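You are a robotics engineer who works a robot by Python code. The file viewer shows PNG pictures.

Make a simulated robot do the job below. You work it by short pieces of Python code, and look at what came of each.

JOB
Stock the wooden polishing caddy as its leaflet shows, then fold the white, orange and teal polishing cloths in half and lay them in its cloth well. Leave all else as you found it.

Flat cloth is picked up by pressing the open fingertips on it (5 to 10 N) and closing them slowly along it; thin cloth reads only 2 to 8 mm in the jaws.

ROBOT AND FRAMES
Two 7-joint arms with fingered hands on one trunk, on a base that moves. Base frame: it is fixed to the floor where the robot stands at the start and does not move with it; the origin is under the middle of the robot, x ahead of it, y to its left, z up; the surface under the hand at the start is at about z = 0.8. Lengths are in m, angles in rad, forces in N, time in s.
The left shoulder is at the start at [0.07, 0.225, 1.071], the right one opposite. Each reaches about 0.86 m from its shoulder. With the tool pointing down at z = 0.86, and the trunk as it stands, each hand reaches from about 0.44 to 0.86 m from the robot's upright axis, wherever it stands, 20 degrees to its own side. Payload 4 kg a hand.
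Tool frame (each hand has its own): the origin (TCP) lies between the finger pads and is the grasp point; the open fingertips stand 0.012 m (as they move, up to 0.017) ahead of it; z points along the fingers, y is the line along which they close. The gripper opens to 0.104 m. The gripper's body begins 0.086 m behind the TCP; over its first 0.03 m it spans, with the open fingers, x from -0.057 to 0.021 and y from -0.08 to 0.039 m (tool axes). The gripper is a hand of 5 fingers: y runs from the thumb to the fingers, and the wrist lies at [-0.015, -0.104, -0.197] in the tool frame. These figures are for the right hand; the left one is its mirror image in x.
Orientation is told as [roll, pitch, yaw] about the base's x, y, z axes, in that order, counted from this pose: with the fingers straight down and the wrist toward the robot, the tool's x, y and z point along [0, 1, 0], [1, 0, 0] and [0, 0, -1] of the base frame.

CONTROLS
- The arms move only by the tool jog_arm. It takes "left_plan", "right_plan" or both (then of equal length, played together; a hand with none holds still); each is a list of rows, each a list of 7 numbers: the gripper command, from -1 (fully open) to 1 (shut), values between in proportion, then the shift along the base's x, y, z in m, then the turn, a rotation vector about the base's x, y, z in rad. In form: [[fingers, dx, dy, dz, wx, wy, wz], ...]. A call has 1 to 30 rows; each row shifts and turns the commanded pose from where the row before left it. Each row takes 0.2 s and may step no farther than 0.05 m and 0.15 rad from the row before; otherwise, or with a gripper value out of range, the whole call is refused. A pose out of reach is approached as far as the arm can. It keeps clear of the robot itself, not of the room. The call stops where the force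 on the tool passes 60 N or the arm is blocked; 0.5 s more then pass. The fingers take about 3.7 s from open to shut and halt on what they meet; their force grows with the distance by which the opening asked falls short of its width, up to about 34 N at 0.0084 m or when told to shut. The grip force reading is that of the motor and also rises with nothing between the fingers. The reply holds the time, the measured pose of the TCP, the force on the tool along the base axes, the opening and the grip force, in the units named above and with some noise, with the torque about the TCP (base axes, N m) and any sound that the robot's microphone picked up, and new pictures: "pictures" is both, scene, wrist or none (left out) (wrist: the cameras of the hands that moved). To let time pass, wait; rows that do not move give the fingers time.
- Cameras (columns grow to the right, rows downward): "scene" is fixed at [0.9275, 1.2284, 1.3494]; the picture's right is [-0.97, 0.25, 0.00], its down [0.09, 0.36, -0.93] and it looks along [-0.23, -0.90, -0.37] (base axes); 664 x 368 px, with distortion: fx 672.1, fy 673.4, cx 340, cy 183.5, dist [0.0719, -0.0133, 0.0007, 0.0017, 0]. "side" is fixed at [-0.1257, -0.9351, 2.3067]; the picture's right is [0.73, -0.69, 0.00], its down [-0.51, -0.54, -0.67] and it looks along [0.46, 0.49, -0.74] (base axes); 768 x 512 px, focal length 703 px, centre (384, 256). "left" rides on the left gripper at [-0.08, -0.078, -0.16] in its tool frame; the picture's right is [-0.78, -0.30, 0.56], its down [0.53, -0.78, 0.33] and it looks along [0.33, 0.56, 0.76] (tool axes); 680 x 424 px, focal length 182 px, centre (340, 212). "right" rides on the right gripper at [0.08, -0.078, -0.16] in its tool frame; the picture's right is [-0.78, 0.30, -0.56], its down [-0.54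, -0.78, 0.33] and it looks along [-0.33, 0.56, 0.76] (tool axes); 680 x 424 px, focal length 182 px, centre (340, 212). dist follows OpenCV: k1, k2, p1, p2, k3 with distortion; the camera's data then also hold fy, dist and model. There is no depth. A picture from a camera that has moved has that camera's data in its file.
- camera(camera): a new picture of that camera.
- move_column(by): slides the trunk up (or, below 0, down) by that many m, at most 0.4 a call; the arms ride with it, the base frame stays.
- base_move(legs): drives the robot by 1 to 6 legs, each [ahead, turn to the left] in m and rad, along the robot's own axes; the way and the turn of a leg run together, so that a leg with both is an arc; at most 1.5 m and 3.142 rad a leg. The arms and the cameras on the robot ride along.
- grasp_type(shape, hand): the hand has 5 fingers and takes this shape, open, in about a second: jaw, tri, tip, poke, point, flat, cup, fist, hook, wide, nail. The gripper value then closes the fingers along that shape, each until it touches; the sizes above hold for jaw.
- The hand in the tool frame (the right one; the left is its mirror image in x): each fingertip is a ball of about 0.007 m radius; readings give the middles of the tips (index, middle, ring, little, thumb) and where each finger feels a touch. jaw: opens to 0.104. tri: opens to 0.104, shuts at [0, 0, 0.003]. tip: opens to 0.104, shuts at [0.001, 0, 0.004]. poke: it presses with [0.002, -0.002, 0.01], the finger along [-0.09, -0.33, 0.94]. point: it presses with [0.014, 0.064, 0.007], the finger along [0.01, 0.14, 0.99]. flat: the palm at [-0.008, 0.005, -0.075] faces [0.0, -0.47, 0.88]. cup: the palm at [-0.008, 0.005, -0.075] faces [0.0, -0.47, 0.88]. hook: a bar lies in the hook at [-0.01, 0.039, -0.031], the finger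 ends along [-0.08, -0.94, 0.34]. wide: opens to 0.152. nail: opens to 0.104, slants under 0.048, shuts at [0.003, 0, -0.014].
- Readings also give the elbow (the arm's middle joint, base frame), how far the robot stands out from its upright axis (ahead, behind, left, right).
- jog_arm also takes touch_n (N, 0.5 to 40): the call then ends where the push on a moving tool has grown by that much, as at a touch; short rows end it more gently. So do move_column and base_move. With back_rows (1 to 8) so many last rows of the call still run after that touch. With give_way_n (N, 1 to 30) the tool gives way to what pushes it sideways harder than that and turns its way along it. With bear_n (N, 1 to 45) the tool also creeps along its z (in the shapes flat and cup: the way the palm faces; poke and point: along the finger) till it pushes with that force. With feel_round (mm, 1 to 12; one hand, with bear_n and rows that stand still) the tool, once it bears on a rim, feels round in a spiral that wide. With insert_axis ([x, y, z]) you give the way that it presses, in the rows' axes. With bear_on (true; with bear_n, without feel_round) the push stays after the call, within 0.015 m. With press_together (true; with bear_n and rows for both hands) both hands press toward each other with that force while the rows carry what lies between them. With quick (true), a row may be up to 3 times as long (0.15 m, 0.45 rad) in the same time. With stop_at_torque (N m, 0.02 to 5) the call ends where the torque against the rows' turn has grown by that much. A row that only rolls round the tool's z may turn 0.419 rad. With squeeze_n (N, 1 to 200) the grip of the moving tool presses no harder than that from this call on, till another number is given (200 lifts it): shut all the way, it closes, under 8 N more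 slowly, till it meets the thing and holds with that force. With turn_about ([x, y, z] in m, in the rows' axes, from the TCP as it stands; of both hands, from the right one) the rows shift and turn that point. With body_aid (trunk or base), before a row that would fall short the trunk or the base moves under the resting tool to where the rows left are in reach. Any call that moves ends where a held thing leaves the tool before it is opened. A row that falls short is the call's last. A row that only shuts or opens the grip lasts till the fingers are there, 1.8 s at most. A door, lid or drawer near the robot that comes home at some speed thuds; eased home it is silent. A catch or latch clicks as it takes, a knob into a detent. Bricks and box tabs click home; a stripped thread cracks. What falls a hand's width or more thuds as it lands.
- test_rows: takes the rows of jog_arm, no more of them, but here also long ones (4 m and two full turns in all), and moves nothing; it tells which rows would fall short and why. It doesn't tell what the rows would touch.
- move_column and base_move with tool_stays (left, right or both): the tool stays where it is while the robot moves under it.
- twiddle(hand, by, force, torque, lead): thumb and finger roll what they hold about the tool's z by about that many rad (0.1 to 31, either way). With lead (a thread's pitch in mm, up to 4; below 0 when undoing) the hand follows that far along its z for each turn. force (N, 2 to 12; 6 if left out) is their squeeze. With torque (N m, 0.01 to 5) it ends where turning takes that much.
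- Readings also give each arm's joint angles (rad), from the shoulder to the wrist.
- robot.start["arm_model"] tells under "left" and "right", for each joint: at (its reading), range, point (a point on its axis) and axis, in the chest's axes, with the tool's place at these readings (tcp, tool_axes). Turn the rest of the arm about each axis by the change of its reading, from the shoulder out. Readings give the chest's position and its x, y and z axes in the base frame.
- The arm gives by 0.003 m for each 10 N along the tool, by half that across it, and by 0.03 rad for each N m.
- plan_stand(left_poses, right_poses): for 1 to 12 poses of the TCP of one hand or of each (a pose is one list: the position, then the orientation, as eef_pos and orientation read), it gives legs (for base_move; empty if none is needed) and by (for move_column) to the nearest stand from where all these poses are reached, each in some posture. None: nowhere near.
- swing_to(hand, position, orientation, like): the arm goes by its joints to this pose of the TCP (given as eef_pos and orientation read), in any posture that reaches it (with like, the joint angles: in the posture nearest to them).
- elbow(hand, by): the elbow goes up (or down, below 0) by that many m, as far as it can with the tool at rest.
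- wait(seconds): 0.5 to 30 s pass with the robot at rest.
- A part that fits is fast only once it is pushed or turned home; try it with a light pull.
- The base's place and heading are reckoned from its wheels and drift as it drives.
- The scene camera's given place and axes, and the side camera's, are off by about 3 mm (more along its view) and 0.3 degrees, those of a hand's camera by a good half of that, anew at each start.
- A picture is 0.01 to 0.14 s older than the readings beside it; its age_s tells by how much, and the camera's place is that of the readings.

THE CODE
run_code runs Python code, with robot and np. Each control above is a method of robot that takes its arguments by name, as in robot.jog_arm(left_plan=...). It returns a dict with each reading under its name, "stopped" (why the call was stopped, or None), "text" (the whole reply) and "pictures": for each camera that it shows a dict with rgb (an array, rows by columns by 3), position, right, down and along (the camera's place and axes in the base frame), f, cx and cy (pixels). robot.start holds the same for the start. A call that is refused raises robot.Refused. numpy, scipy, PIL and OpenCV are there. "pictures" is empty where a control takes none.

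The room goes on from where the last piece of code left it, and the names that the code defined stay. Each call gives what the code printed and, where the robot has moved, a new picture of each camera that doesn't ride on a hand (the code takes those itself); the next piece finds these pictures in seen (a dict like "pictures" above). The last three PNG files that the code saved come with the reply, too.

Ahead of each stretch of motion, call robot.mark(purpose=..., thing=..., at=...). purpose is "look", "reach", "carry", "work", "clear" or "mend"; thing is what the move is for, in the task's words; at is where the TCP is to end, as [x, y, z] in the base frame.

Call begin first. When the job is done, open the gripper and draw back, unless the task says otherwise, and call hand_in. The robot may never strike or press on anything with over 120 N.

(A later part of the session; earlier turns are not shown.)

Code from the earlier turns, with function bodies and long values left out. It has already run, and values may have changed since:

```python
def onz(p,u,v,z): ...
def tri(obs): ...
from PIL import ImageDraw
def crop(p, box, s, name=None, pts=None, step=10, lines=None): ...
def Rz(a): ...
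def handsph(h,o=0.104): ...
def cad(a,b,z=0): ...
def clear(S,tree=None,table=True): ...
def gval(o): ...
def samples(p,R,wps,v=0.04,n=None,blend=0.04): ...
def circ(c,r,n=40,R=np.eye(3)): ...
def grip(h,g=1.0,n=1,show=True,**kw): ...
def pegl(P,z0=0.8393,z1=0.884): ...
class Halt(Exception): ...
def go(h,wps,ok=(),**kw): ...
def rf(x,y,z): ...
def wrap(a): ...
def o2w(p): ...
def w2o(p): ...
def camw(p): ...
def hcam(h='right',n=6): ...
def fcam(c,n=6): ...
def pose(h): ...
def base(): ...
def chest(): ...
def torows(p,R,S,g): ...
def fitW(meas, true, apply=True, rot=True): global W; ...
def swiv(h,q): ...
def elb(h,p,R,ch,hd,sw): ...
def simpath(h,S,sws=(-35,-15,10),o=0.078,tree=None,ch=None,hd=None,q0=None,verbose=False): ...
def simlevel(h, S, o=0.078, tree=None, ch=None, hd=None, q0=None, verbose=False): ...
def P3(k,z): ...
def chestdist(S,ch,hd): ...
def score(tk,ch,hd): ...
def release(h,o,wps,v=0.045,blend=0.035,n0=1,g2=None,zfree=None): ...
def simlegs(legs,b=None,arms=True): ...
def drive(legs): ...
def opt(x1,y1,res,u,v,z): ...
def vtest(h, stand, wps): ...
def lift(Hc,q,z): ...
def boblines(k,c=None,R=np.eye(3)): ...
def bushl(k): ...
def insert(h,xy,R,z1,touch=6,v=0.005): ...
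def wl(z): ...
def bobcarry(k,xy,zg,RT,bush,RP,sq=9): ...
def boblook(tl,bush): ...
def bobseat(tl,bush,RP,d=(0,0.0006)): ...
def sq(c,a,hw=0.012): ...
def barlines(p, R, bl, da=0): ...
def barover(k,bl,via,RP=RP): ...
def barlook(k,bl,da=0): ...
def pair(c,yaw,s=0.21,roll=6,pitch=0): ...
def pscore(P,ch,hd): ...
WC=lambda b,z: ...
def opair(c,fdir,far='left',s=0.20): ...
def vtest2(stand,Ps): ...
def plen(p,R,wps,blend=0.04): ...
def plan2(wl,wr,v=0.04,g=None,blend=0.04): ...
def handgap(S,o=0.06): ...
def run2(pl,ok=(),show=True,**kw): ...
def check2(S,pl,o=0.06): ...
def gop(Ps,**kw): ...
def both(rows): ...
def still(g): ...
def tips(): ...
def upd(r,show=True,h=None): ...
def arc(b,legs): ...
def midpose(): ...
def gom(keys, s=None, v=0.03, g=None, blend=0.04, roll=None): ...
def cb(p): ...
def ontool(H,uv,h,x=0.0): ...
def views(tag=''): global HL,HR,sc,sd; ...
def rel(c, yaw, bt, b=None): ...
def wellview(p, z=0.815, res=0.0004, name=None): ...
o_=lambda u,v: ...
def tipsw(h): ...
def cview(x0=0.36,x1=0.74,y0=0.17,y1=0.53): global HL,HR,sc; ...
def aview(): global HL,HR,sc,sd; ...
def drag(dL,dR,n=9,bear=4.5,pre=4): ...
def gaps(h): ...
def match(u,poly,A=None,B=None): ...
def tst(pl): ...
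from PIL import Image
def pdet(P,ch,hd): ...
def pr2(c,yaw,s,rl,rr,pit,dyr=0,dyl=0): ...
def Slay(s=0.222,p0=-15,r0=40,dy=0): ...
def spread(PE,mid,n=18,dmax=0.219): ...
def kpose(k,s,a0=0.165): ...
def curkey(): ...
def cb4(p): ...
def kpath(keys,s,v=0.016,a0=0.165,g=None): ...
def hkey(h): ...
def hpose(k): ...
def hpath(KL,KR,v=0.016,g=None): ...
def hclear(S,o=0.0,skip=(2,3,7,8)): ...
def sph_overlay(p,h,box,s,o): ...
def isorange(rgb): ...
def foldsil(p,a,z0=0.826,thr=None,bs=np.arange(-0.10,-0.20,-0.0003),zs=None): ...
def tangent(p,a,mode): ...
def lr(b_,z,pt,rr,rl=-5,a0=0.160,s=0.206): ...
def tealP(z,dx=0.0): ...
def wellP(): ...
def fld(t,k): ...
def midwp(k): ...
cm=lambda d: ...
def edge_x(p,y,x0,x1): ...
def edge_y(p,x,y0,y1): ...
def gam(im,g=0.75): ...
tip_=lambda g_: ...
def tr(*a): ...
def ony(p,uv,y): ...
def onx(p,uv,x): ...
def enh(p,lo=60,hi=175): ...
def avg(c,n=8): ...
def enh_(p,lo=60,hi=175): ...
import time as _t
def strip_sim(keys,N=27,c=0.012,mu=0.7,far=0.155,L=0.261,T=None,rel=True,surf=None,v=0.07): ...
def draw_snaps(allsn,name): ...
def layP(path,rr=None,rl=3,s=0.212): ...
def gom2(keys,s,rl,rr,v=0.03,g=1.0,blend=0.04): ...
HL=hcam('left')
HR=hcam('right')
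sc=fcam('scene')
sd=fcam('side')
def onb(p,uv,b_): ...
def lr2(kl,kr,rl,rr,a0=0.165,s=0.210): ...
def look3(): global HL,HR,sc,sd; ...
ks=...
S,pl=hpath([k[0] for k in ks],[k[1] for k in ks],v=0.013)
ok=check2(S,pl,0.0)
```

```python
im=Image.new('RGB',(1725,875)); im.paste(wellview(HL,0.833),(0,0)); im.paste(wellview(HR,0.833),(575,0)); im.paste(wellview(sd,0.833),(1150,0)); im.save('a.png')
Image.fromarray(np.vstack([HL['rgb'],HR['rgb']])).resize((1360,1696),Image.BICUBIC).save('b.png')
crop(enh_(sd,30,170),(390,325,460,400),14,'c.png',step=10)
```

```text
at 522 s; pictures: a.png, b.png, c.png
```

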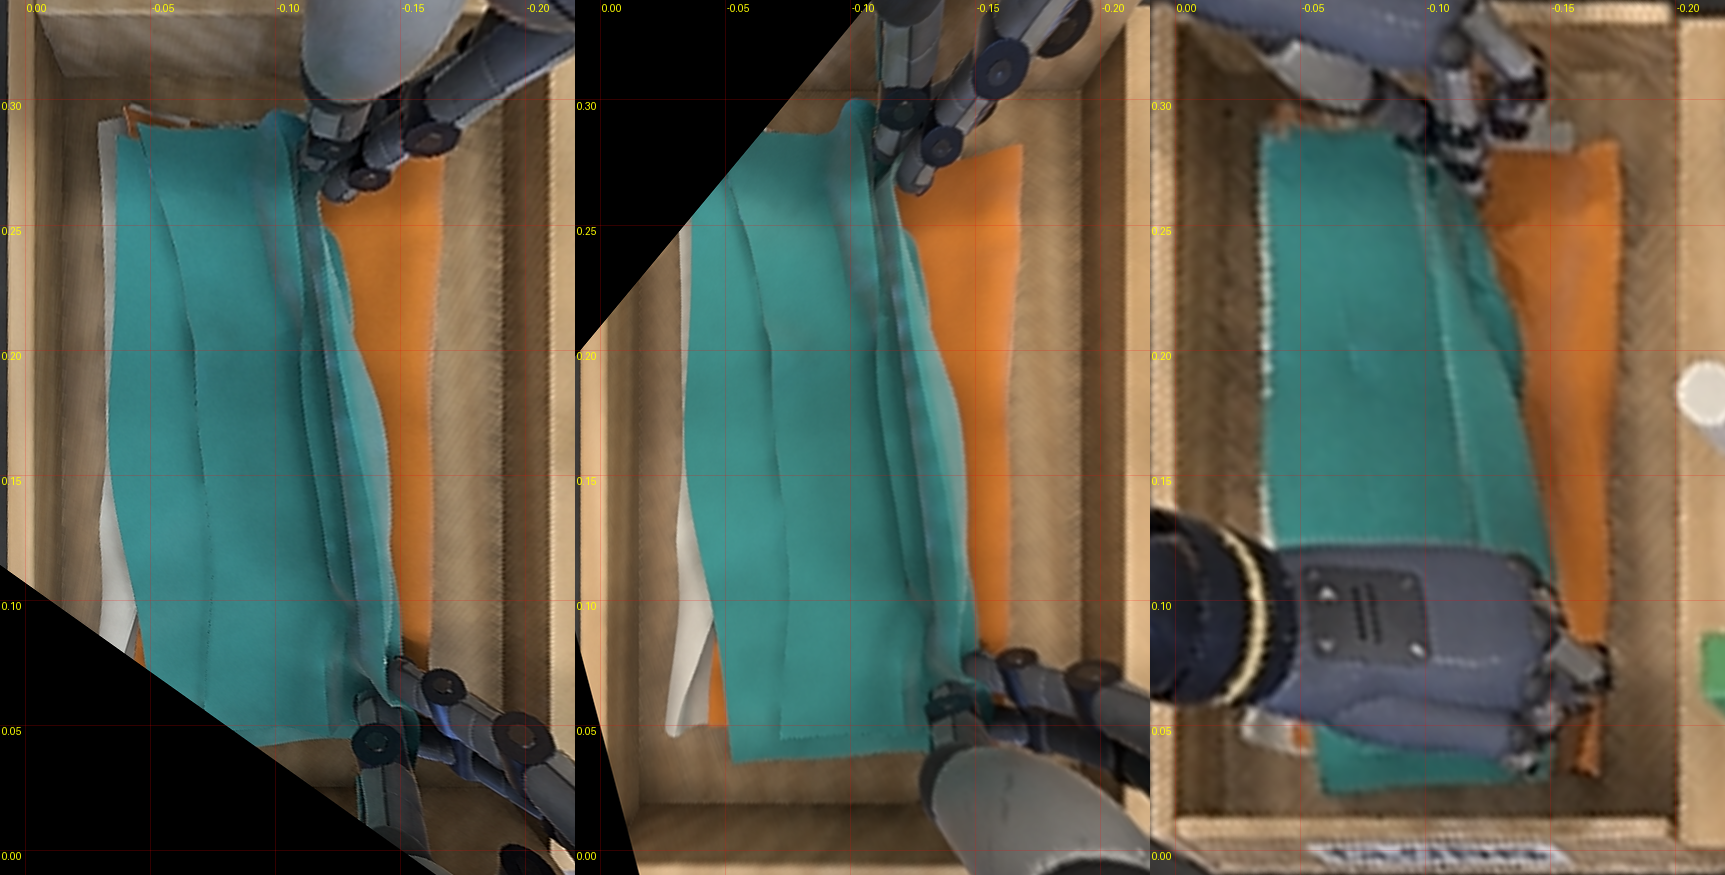

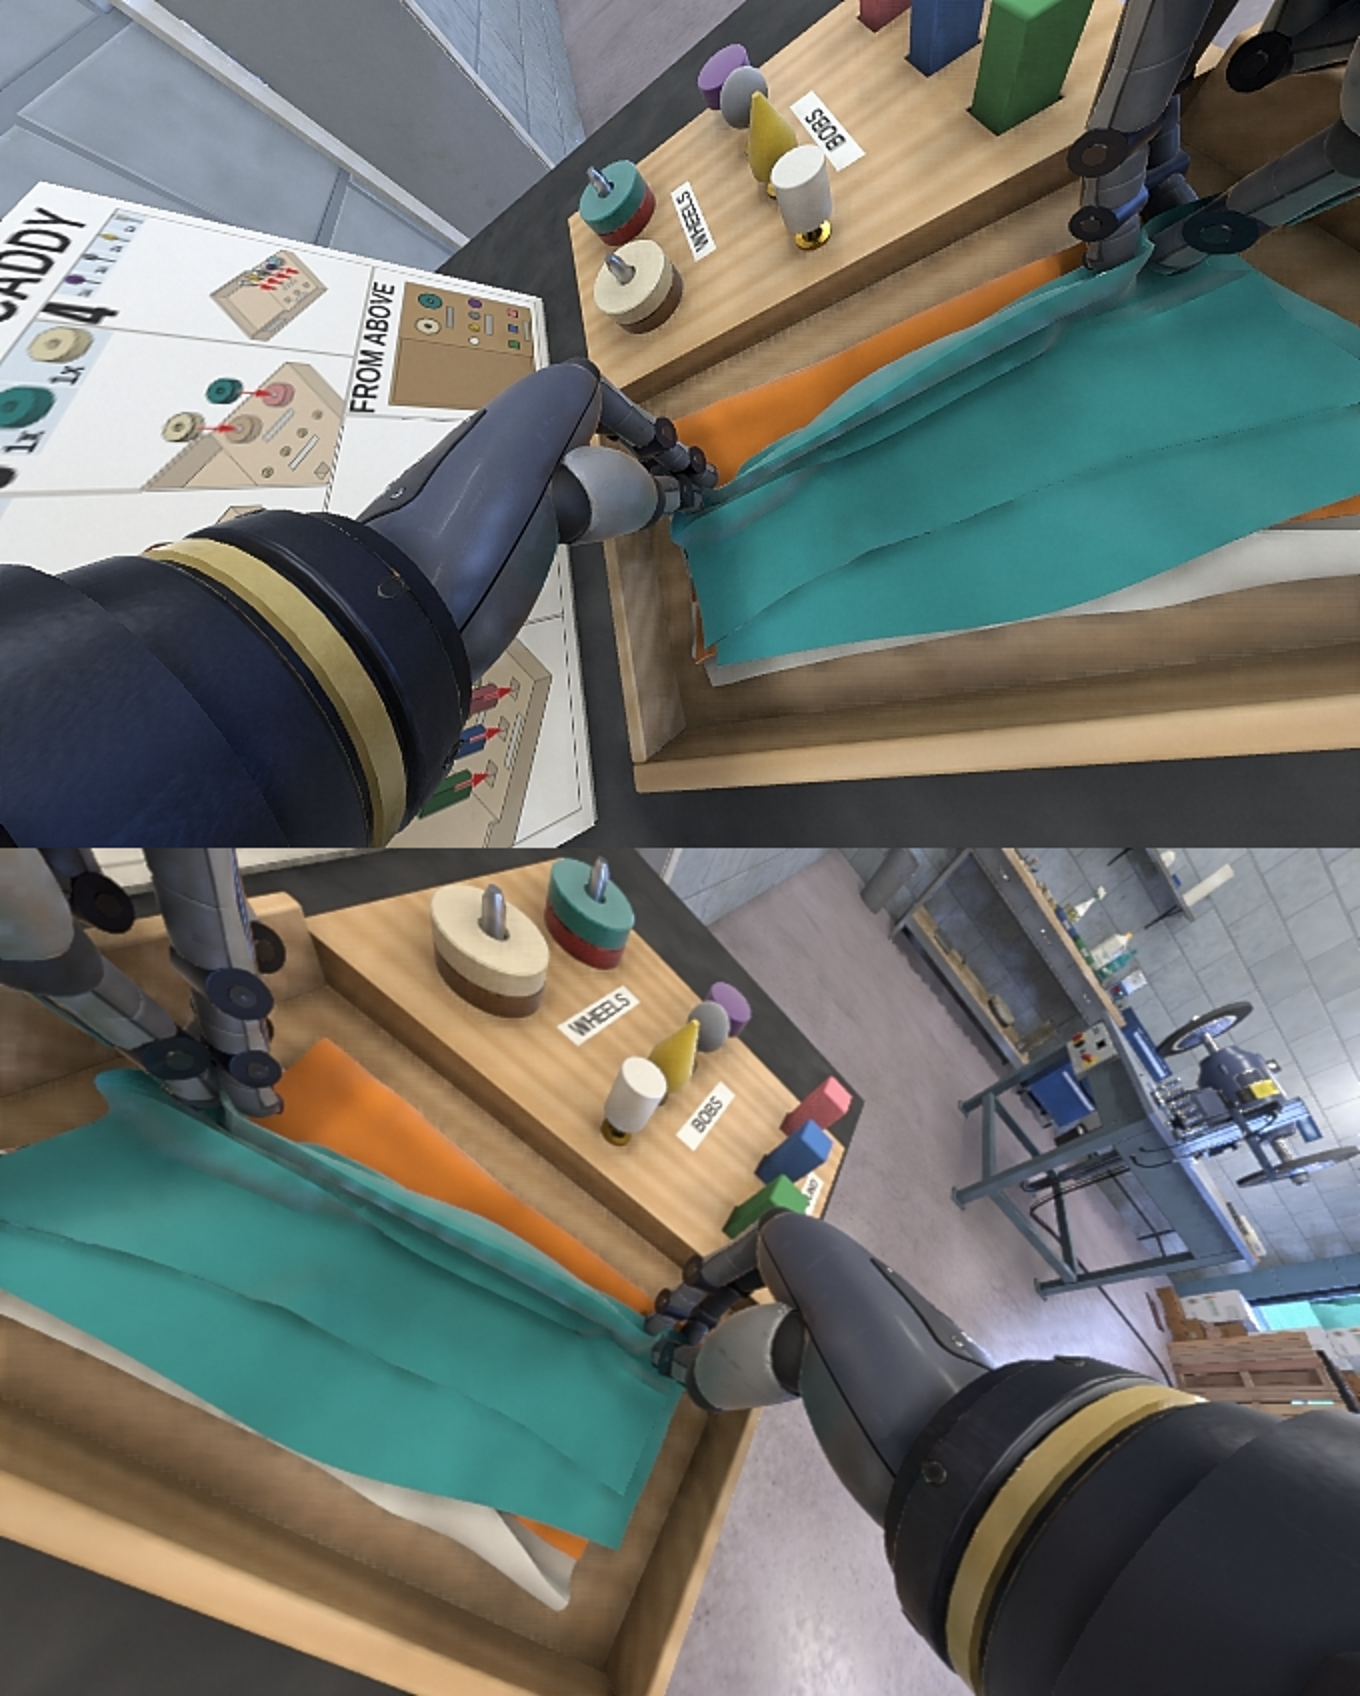

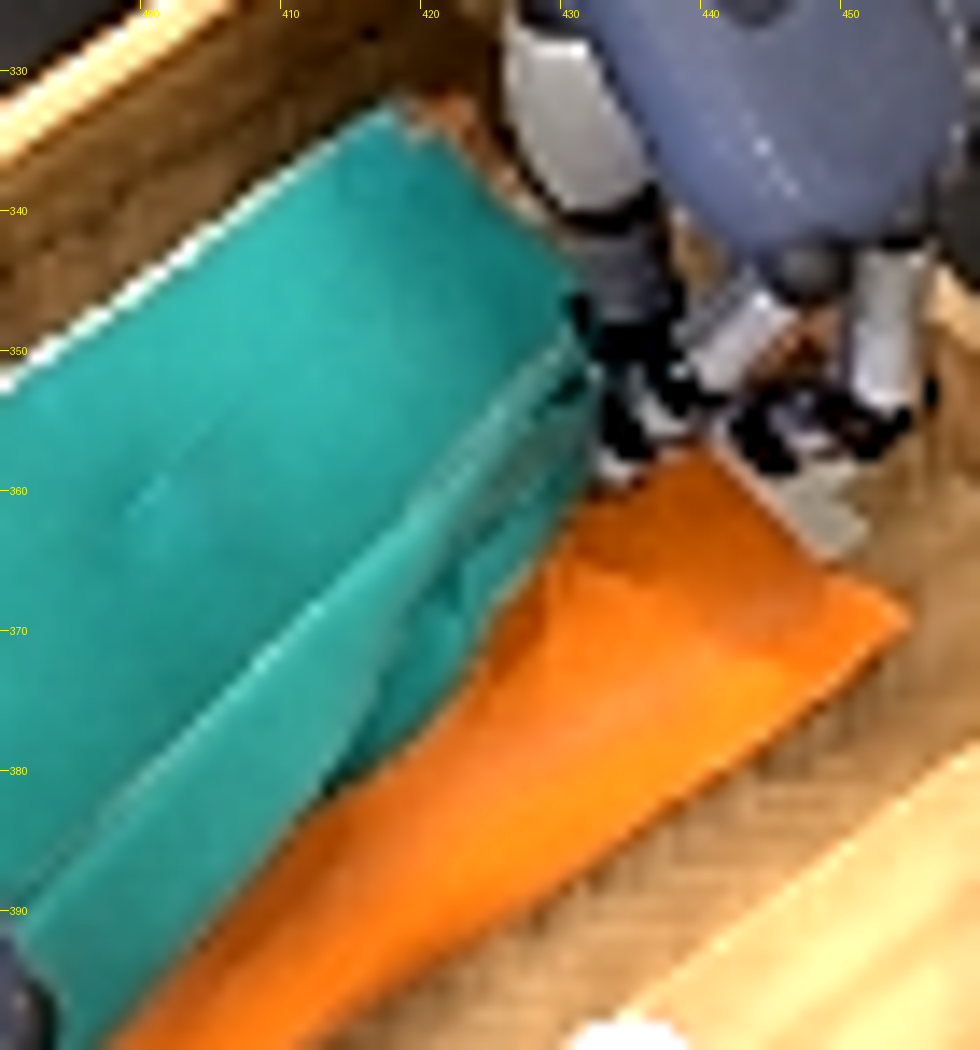

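```python
def bsim(paths,cs,mus,N=14,k=8,L=0.261,v=0.065,rel=None,nsn=12,Tend=1.0,shelf=0.0):
    # paths (B,K,3): b,z,pitch of the TCP; node k is the crest, nodes 0..k the far half; rel: open the pinch at the end
    paths=np.array(paths,float); Bn,Kn,_=paths.shape; l=L/(N-1); rho=0.2; m=rho*l; Bs=(np.array(cs)**3*rho*9.81)[:,None]; mu=np.array(mus)[:,None]
    ks=30/l; th=0.004; kc=1500*m/0.002*0.4; dt=4e-4
    surf=lambda b: np.interp(b,[-0.2,-0.175,-0.165,-0.13,-0.07,-0.04,-0.028,-0.02,0],[0.812,0.812,0.826,0.821,0.823,0.833,0.83,0.812,0.812])
    d=np.concatenate([np.zeros((Bn,1)),np.cumsum(np.maximum(np.linalg.norm(np.diff(paths[:,:,:2],axis=1),axis=2),np.abs(np.diff(paths[:,:,2],axis=1))*0.0006)+1e-5,axis=1)],1)
    tt=d/v+0.3; Tm=tt[:,-1].max(); tt=tt+(Tm-tt[:,-1:]); nt=int((Tm+Tend)/dt); tg=np.arange(0,nt+21,10)*dt
    H=np.array([[np.interp(tg,tt[i],paths[i,:,j]) for j in range(3)] for i in range(Bn)])
    loc=np.array([[-0.0025,0.012-l],[0,0.012],[0.0025,0.012-l]]); balls=np.array([[-0.0085,-0.003],[0.0085,-0.003],[-0.016,0.008],[0.012,0.01]])
    def place(q,h):
        p=np.radians(h[:,2])[:,None]; return np.stack([h[:,:1]+q[:,0]*np.cos(p)-q[:,1]*np.sin(p),h[:,1:2]+q[:,0]*np.sin(p)+q[:,1]*np.cos(p)],2)
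    x=np.zeros((Bn,N,2)); x[:,k-1:k+2]=place(loc,H[:,:,0])
    for i in range(k-2,-1,-1): x[:,i]=x[:,i+1]+[0,-l]
    for i in range(k+2,N): x[:,i]=x[:,i-1]+([l*0.6,-l*0.8] if i==k+2 else [0,-l])
    vel=np.zeros_like(x); I,J=np.meshgrid(np.arange(N),np.arange(N-1),indexing='ij'); mk=np.abs(I-J-0.5)>1; I,J=I[mk],J[mk]
    a0=np.zeros(N-2); snaps=[]
    for it in range(nt):
        t=it*dt; hold=(not rel) or t<Tm+0.15
        e=np.diff(x,axis=1); ln=np.hypot(e[...,0],e[...,1]); u=e/ln[...,None]; dv=np.diff(vel,axis=1)
        fs=(ks*np.clip(ln-l,-0.002,0.002)+0.6*(dv*u).sum(2))[...,None]*u; F=np.zeros_like(x); F[:,:-1]+=fs; F[:,1:]-=fs
        an=np.arctan2(u[:,:-1,0]*u[:,1:,1]-u[:,:-1,1]*u[:,1:,0],(u[:,:-1]*u[:,1:]).sum(2)); M=np.zeros((Bn,N)); M[:,1:-1]=Bs/l*an; n=np.stack([-u[...,1],u[...,0]],2)
        fb=((M[:,1:]-M[:,:-1])/ln)[...,None]*n; F[:,1:]+=fb; F[:,:-1]-=fb
        F[...,1]-=m*9.81; F-=vel*m*8
        fn=kc*np.maximum(surf(x[...,0])+th/2-x[...,1],0); fn=np.maximum(fn-(fn>0)*vel[...,1]*m*500,0); F[...,1]+=fn
        F[...,0]-=np.clip((vel[...,0]*m/dt+F[...,0])*0.9,-mu*fn,mu*fn)
        F[...,0]+=kc*np.maximum(-0.2-x[...,0],0)*(x[...,1]<0.839)
        if it%25==0:
            r=x[:,I]-(x[:,J]+x[:,J+1])/2; bi,pi=np.nonzero(np.hypot(r[...,0],r[...,1])<l*0.5+0.009); ii,jj=I[pi],J[pi]
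        r=x[bi,ii]-x[bi,jj]; a=np.clip((r*u[bi,jj]).sum(1)/ln[bi,jj],0,1); w=r-e[bi,jj]*a[:,None]; ds=np.hypot(w[:,0],w[:,1]); q=np.nonzero(ds<th)[0]
        if len(q):
            b_,i,j,a=bi[q],ii[q],jj[q],a[q][:,None]; nn=w[q]/(ds[q][:,None]+1e-9); vr=vel[b_,i]-vel[b_,j]*(1-a)-vel[b_,j+1]*a; vn=(vr*nn).sum(1)
            f=np.maximum(kc*0.4*(th-ds[q])-vn*m*150,0); tg_=np.c_[-nn[:,1],nn[:,0]]; mq=mu[b_,0]; ft=np.clip((vr*tg_).sum(1)*m/dt*0.2,-mq*f,mq*f)
            ff=nn*f[:,None]-tg_*ft[:,None]; np.add.at(F,(b_,i),ff); np.add.at(F,(b_,j),-ff*(1-a)); np.add.at(F,(b_,j+1),-ff*a)
        vel+=F/m*dt
        if hold:
            if it%10==0: vh=(place(loc,H[:,:,it//10+1])-x[:,k-1:k+2])/(10*dt)
            vel[:,k-1:k+2]=vh
        x=x+vel*dt
        if it%(int(Tm/dt)//nsn)==0 and it>0 and t<=Tm+0.01: snaps.append(x.copy())
    snaps.append(x.copy()); return np.array(snaps),surf
def showb(sn,surf,tags,name): draw_snaps([(tg,([s[i] for s in sn],surf)) for i,tg in enumerate(tags)],name)
real=[(-0.020,0.999,2),(-0.040,0.986,2),(-0.069,0.967,3),(-0.091,0.947,3),(-0.066,0.933,2),(-0.037,0.924,2),(-0.056,0.916,3),(-0.080,0.902,5),(-0.099,0.884,7),(-0.112,0.865,7),(-0.118,0.847,5)]
ens=[(c,mu) for c in(0.007,0.010,0.013,0.017) for mu in(0.4,0.7,1.0)]
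t0=_t.time(); sn,surf=bsim([real]*12,[e[0] for e in ens],[e[1] for e in ens]); print(_t.time()-t0)
showb(sn,surf,['c%.3f mu%.1f'%e for e in ens],'a.png')
```

```text
2.8611996173858643
at 522 s; pictures: a.png
```

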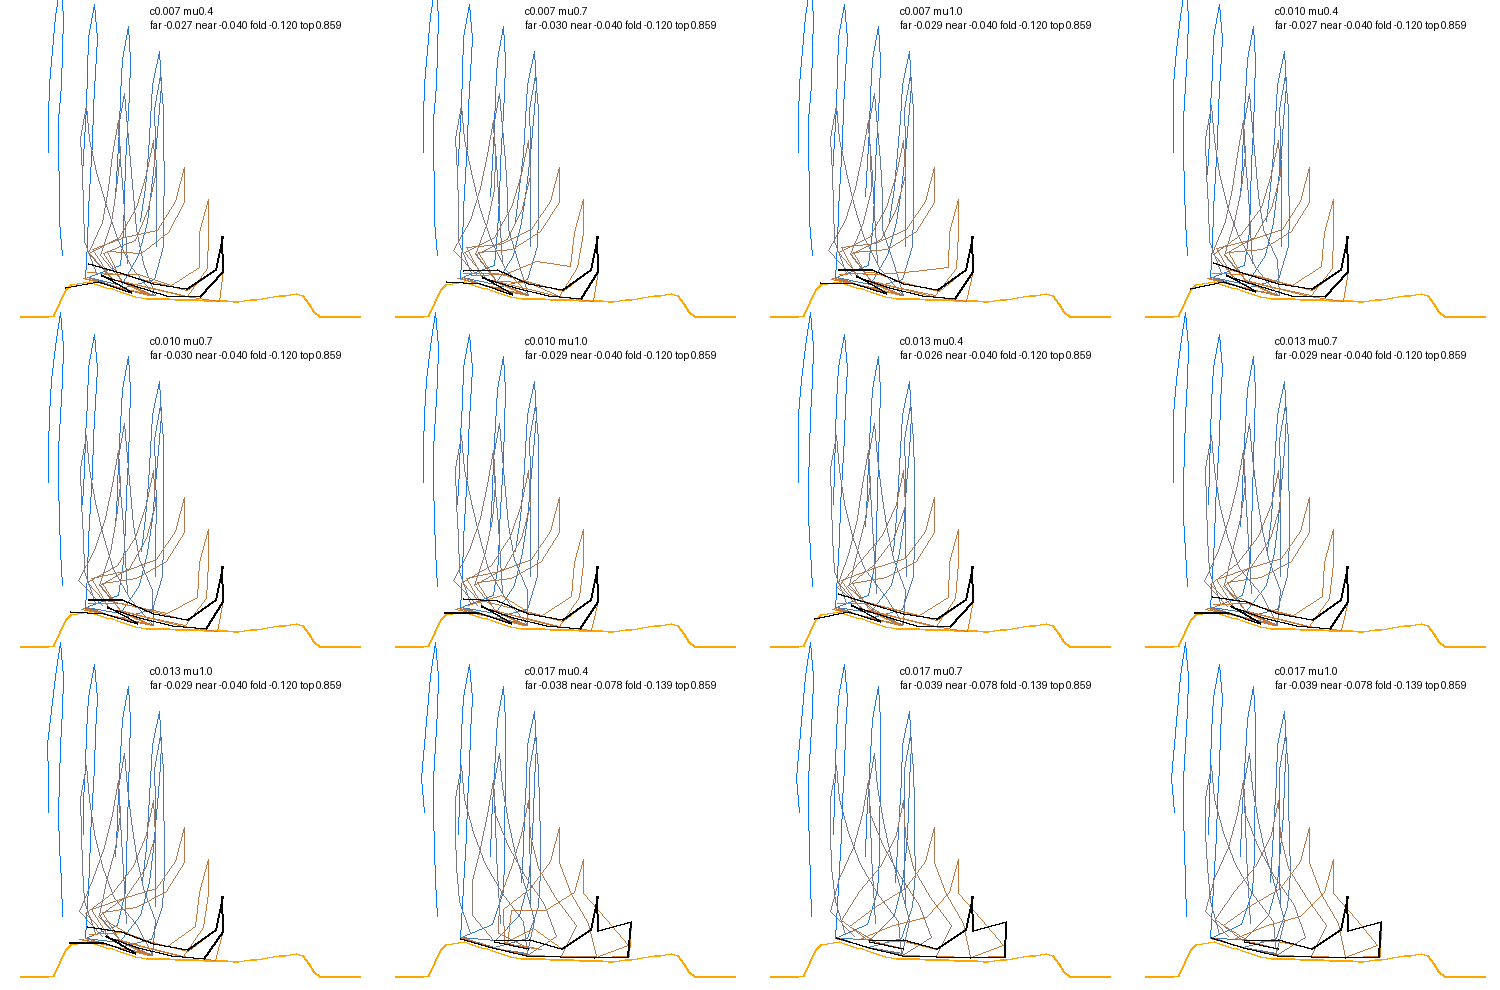

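```python
pre=real
var={'J low':[(-0.150,0.847,5),(-0.168,0.845,5),(-0.150,0.841,0),(-0.118,0.841,0)],
     'J mid':[(-0.150,0.855,5),(-0.168,0.858,5),(-0.140,0.860,0),(-0.112,0.858,0)],
     'J low pitch-20':[(-0.150,0.847,-10),(-0.168,0.845,-20),(-0.150,0.841,-20),(-0.118,0.841,-20)],
     'J low pitch+20':[(-0.150,0.847,15),(-0.168,0.845,20),(-0.150,0.841,20),(-0.118,0.841,20)],
     'half':[(-0.125,0.847,5),(-0.135,0.847,5),(-0.140,0.845,5),(-0.143,0.845,5)]}
ens=[(0.008,0.7),(0.011,0.4),(0.011,0.8),(0.014,0.6)]
P_=[pre+v_ for v_ in var.values() for e in ens]; tags=[k+' c%.3f mu%.1f'%e for k in var for e in ens]
sn,surf=bsim(P_,[e[0] for v_ in var for e in ens],[e[1] for v_ in var for e in ens],rel=True,nsn=20)
showb(sn[-7:],surf,tags,'a.png')
```

```text
at 522 s; pictures: a.png
```

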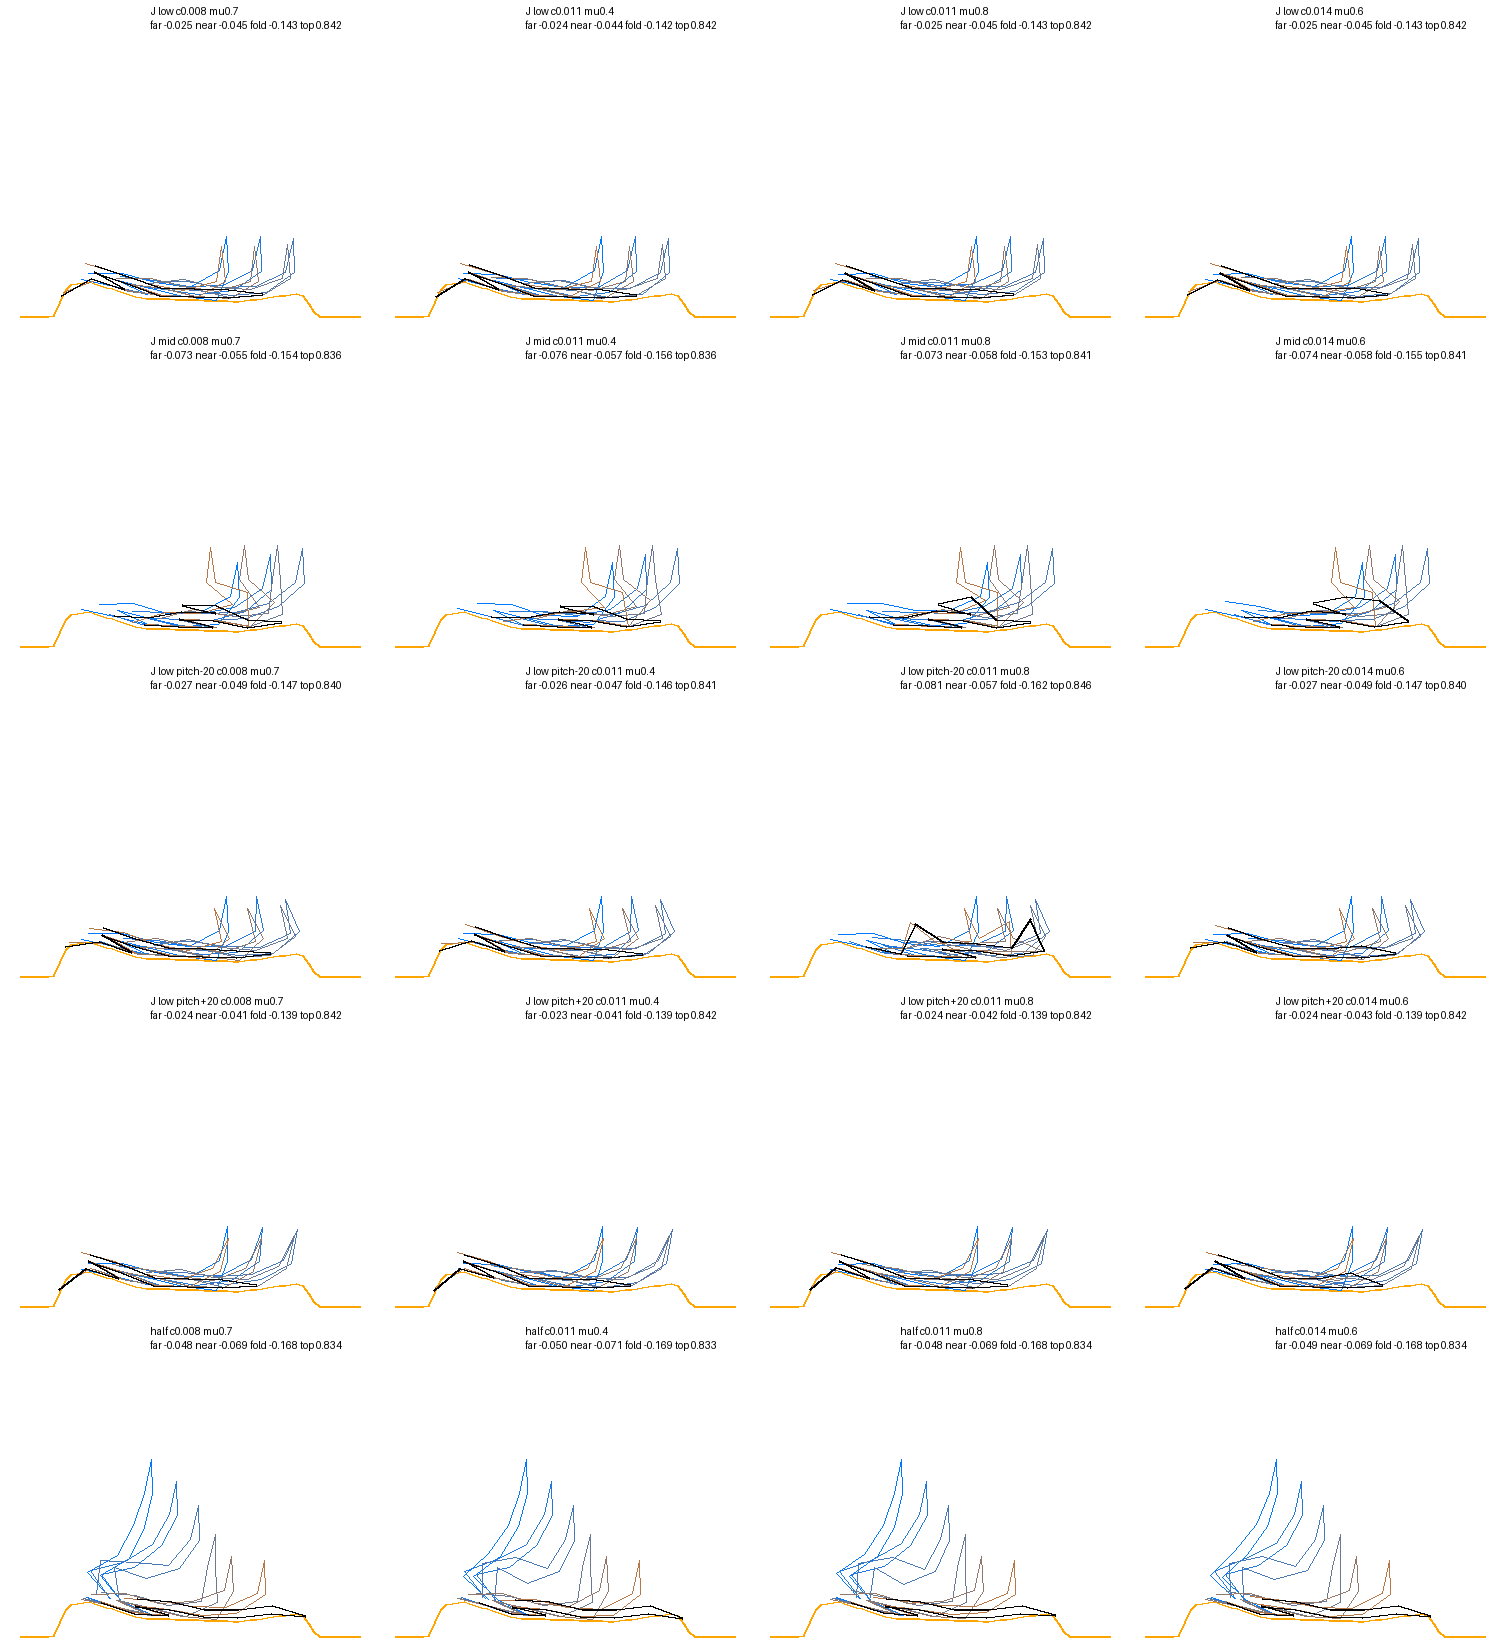

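```python
plain=[(-0.020,0.999,2),(-0.040,0.986,2),(-0.069,0.967,3),(-0.10,0.94,4),(-0.13,0.905,5),(-0.152,0.875,5)]
var={}
for z in(0.841,0.848,0.856): var['z%.3f'%z]=[(-0.166,z+0.003,5),(-0.155,z,3),(-0.135,z,0),(-0.114,z,0)]
var['down']=[(-0.160,0.862,5),(-0.145,0.853,3),(-0.13,0.845,0),(-0.114,0.841,0)]
var['down p+18']=[(-0.160,0.862,15),(-0.145,0.853,18),(-0.13,0.845,18),(-0.114,0.841,18)]
var['down p-18']=[(-0.160,0.862,-10),(-0.145,0.853,-18),(-0.13,0.845,-18),(-0.114,0.841,-18)]
ens=[(0.013,0.7),(0.015,0.5),(0.015,0.9),(0.018,0.7)]
P_=[plain+v_ for v_ in var.values() for e in ens]; tags=[k+' c%.3f mu%.1f'%e for k in var for e in ens]
sn,surf=bsim(P_,[e[0] for v_ in var for e in ens],[e[1] for v_ in var for e in ens],rel=True,nsn=16)
def showc(sn,surf,tags,name,ncol=4):
    im=Image.new('RGB',(400*ncol,170*((len(tags)+ncol-1)//ncol)),'white'); d=ImageDraw.Draw(im)
    for k,tag in enumerate(tags):
        ox,oy=(k%ncol)*400,(k//ncol)*170; f=lambda p:[(ox+10-b*1900,oy+165-(z-0.81)*1900) for b,z in p]
        bs=np.linspace(0,-0.2,60); d.line(f(np.c_[bs,surf(bs)]),fill='orange',width=2)
        for i,s_ in enumerate(sn): d.line(f(s_[k]),fill='black' if i==len(sn)-1 else (int(255*i/len(sn)),120,int(255-255*i/len(sn))),width=2 if i==len(sn)-1 else 1)
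        x=sn[-1][k]; d.text((ox+10,oy+5),tag+'\nfar %.3f near %.3f fold %.3f top %.3f'%(x[0,0],x[-1,0],x[:,0].min(),x[:,1].max()),fill='black')
    im.save(name)
showc(sn[[-5,-2,-1]],surf,tags,'a.png')
```

```text
at 522 s; pictures: a.png
```

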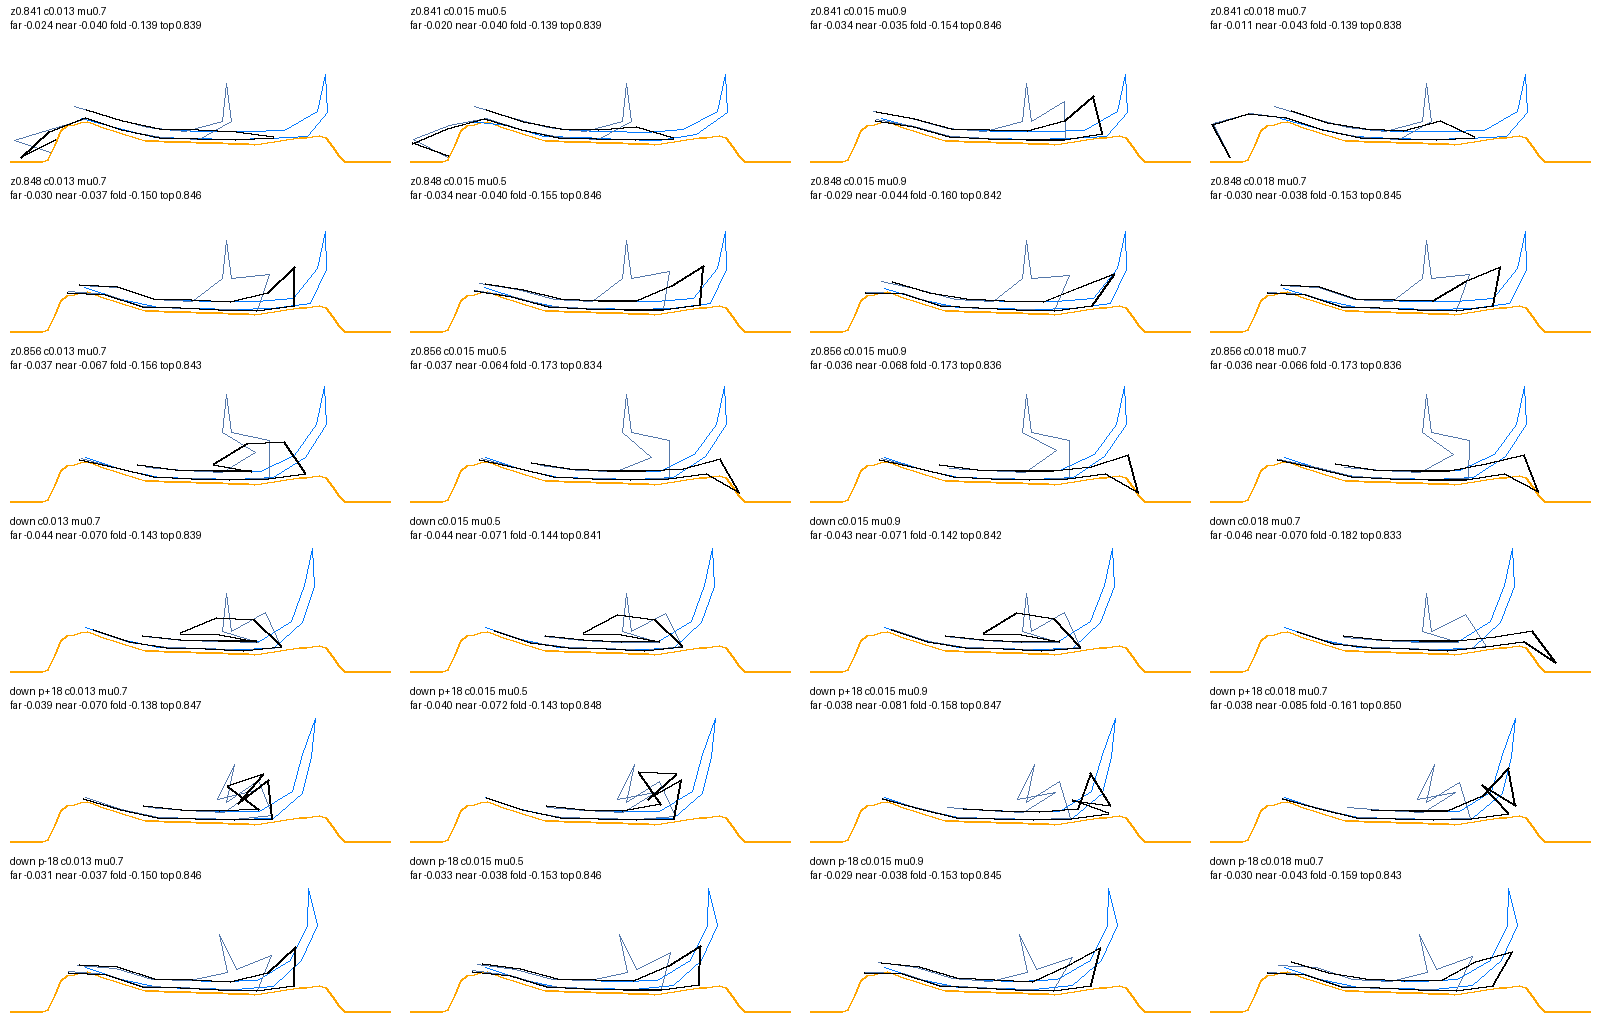

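```python
ks=[lr2((-0.136,0.860,3),(-0.146,0.849,3),-4,4,0.168),
    lr2((-0.153,0.858,0),(-0.150,0.849,0),-4,4,0.168),
    lr2((-0.162,0.848,-5),(-0.153,0.847,-5),-4,4,0.168)]
S,pl=hpath([k[0] for k in ks],[k[1] for k in ks],v=0.010); ok=check2(S,pl,0.0); hclear(S,0.0)
for h in S:
    p,R=S[h][-1]; a=handsph(h,0.0); Q=p+a[:,:3]@R.T; d=clear(np.c_[Q,a[:,3]])
    print(h,[(i,cb(Q[i]).tolist(),round(a[i,3],3),round(d[i],3)) for i in np.argsort(d)[:5]])
```

```text
7 rows ['every row is in reach'] gap 0.025
sw -20 hand 0.007 (sph 3,row 6) arm 0.143 (sph 27,row 6) jm 0.98 (j6,row 0) err 0.0000 D 0.50..0.53
sw -20 hand 0.008 (sph 3,row 6) arm 0.144 (sph 27,row 6) jm 0.24 (j2,row 6) err 0.0000 D 0.56..0.56
left (np.float64(0.0245), 'sph', np.int64(1), 'row', 6)
right (np.float64(0.0322), 'sph', np.int64(6), 'row', 0)
left [(np.int64(3), [0.317, -0.169, 0.865], np.float64(0.008), np.float64(0.007)), (np.int64(2), [0.301, -0.17, 0.847], np.float64(0.008), np.float64(0.014)), (np.int64(1), [0.283, -0.17, 0.844], np.float64(0.008), np.float64(0.025)), (np.int64(0), [0.266, -0.169, 0.846], np.float64(0.008), np.float64(0.026)), (np.int64(7), [0.304, -0.194, 0.885], np.float64(0.011), np.float64(0.027))]
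right [(np.int64(3), [0.019, -0.157, 0.864], np.float64(0.008), np.float64(0.008)), (np.int64(2), [0.035, -0.159, 0.846], np.float64(0.008), np.float64(0.019)), (np.int64(7), [0.029, -0.182, 0.884], np.float64(0.011), np.float64(0.028)), (np.int64(8), [0.013, -0.171, 0.891], np.float64(0.01), np.float64(0.03)), (np.int64(0), [0.069, -0.16, 0.845], np.float64(0.008), np.float64(0.034))]
at 522 s; pictures: scene, side
```

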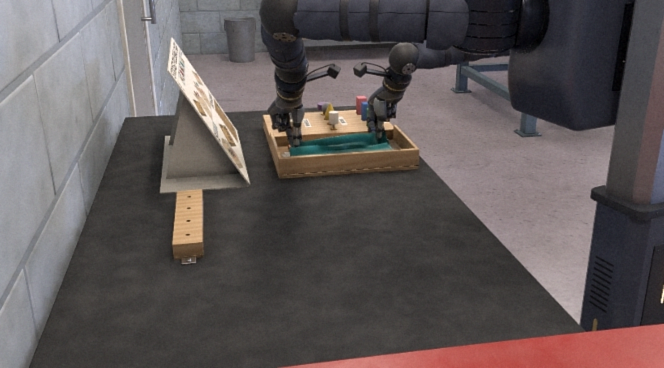

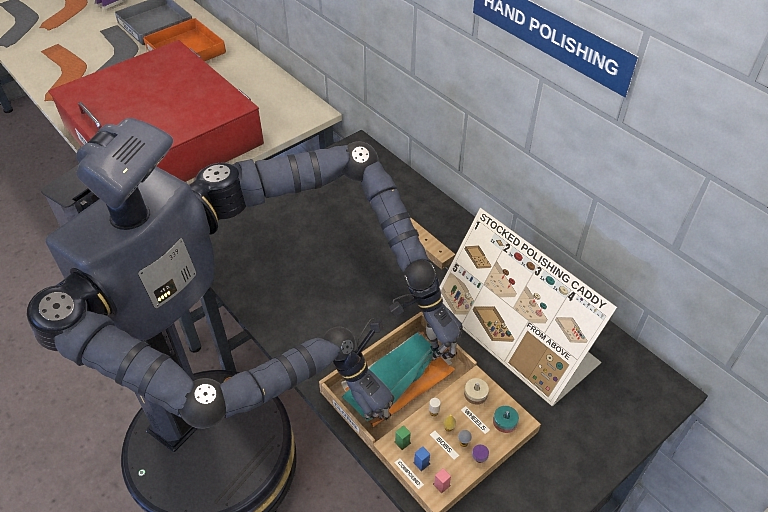

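```python
robot.mark(purpose="mend",thing="teal polishing cloth (draw out the pleat and match the hems)",at=[float(v) for v in w2o(S['left'][-1][0])])
r=run2(pl)
def look4(z=0.833):
    global HL,HR,sc,sd
    for h in('left','right'): print(h,gaps(h),np.round(hkey(h),4))
    HL=hcam('left'); HR=hcam('right'); sc=fcam('scene'); sd=fcam('side')
    im=Image.new('RGB',(1725,875)); im.paste(wellview(HL,z),(0,0)); im.paste(wellview(HR,z),(575,0)); im.paste(wellview(sd,z),(1150,0)); im.save('a.png')
    im=Image.new('RGB',(1280,1400)); im.paste(crop(enh_(sc,10,170),(270,110,430,170),8,step=10),(0,0)); im.paste(crop(enh_(sd,20,200),(325,315,485,430),8,step=10),(0,480)); im.save('b.png')
    Image.fromarray(np.vstack([HL['rgb'][40:380,280:680],HR['rgb'][40:380,0:400]])).resize((1000,1700),Image.BICUBIC).save('c.png')
look4()
```

```text
left pos [ 0.64   -0.351   0.8472] ori [ -4.3  -4.8 -96.1] F [-0.8, 1.7, -0.4] open 0.0 grip 19.7
right pos [ 0.4306 -0.3289  0.8476] ori [  3.9  -5.2 -95.7] F [2.2, 0.0, 0.2] open 0.0 grip 20.3
t 523.4 stopped: None []
left (array([0.0143, 0.0139]), 19.7, 0.0) [ 0.2727 -0.1623  0.8472 -2.6413 -4.2972 -4.8128]
right (array([0.0169, 0.0155]), 20.3, 0.0) [ 0.0624 -0.1528  0.8476 -2.2975  3.8961 -5.2139]
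at 523 s; pictures: scene, side, a.png, b.png, c.png
```

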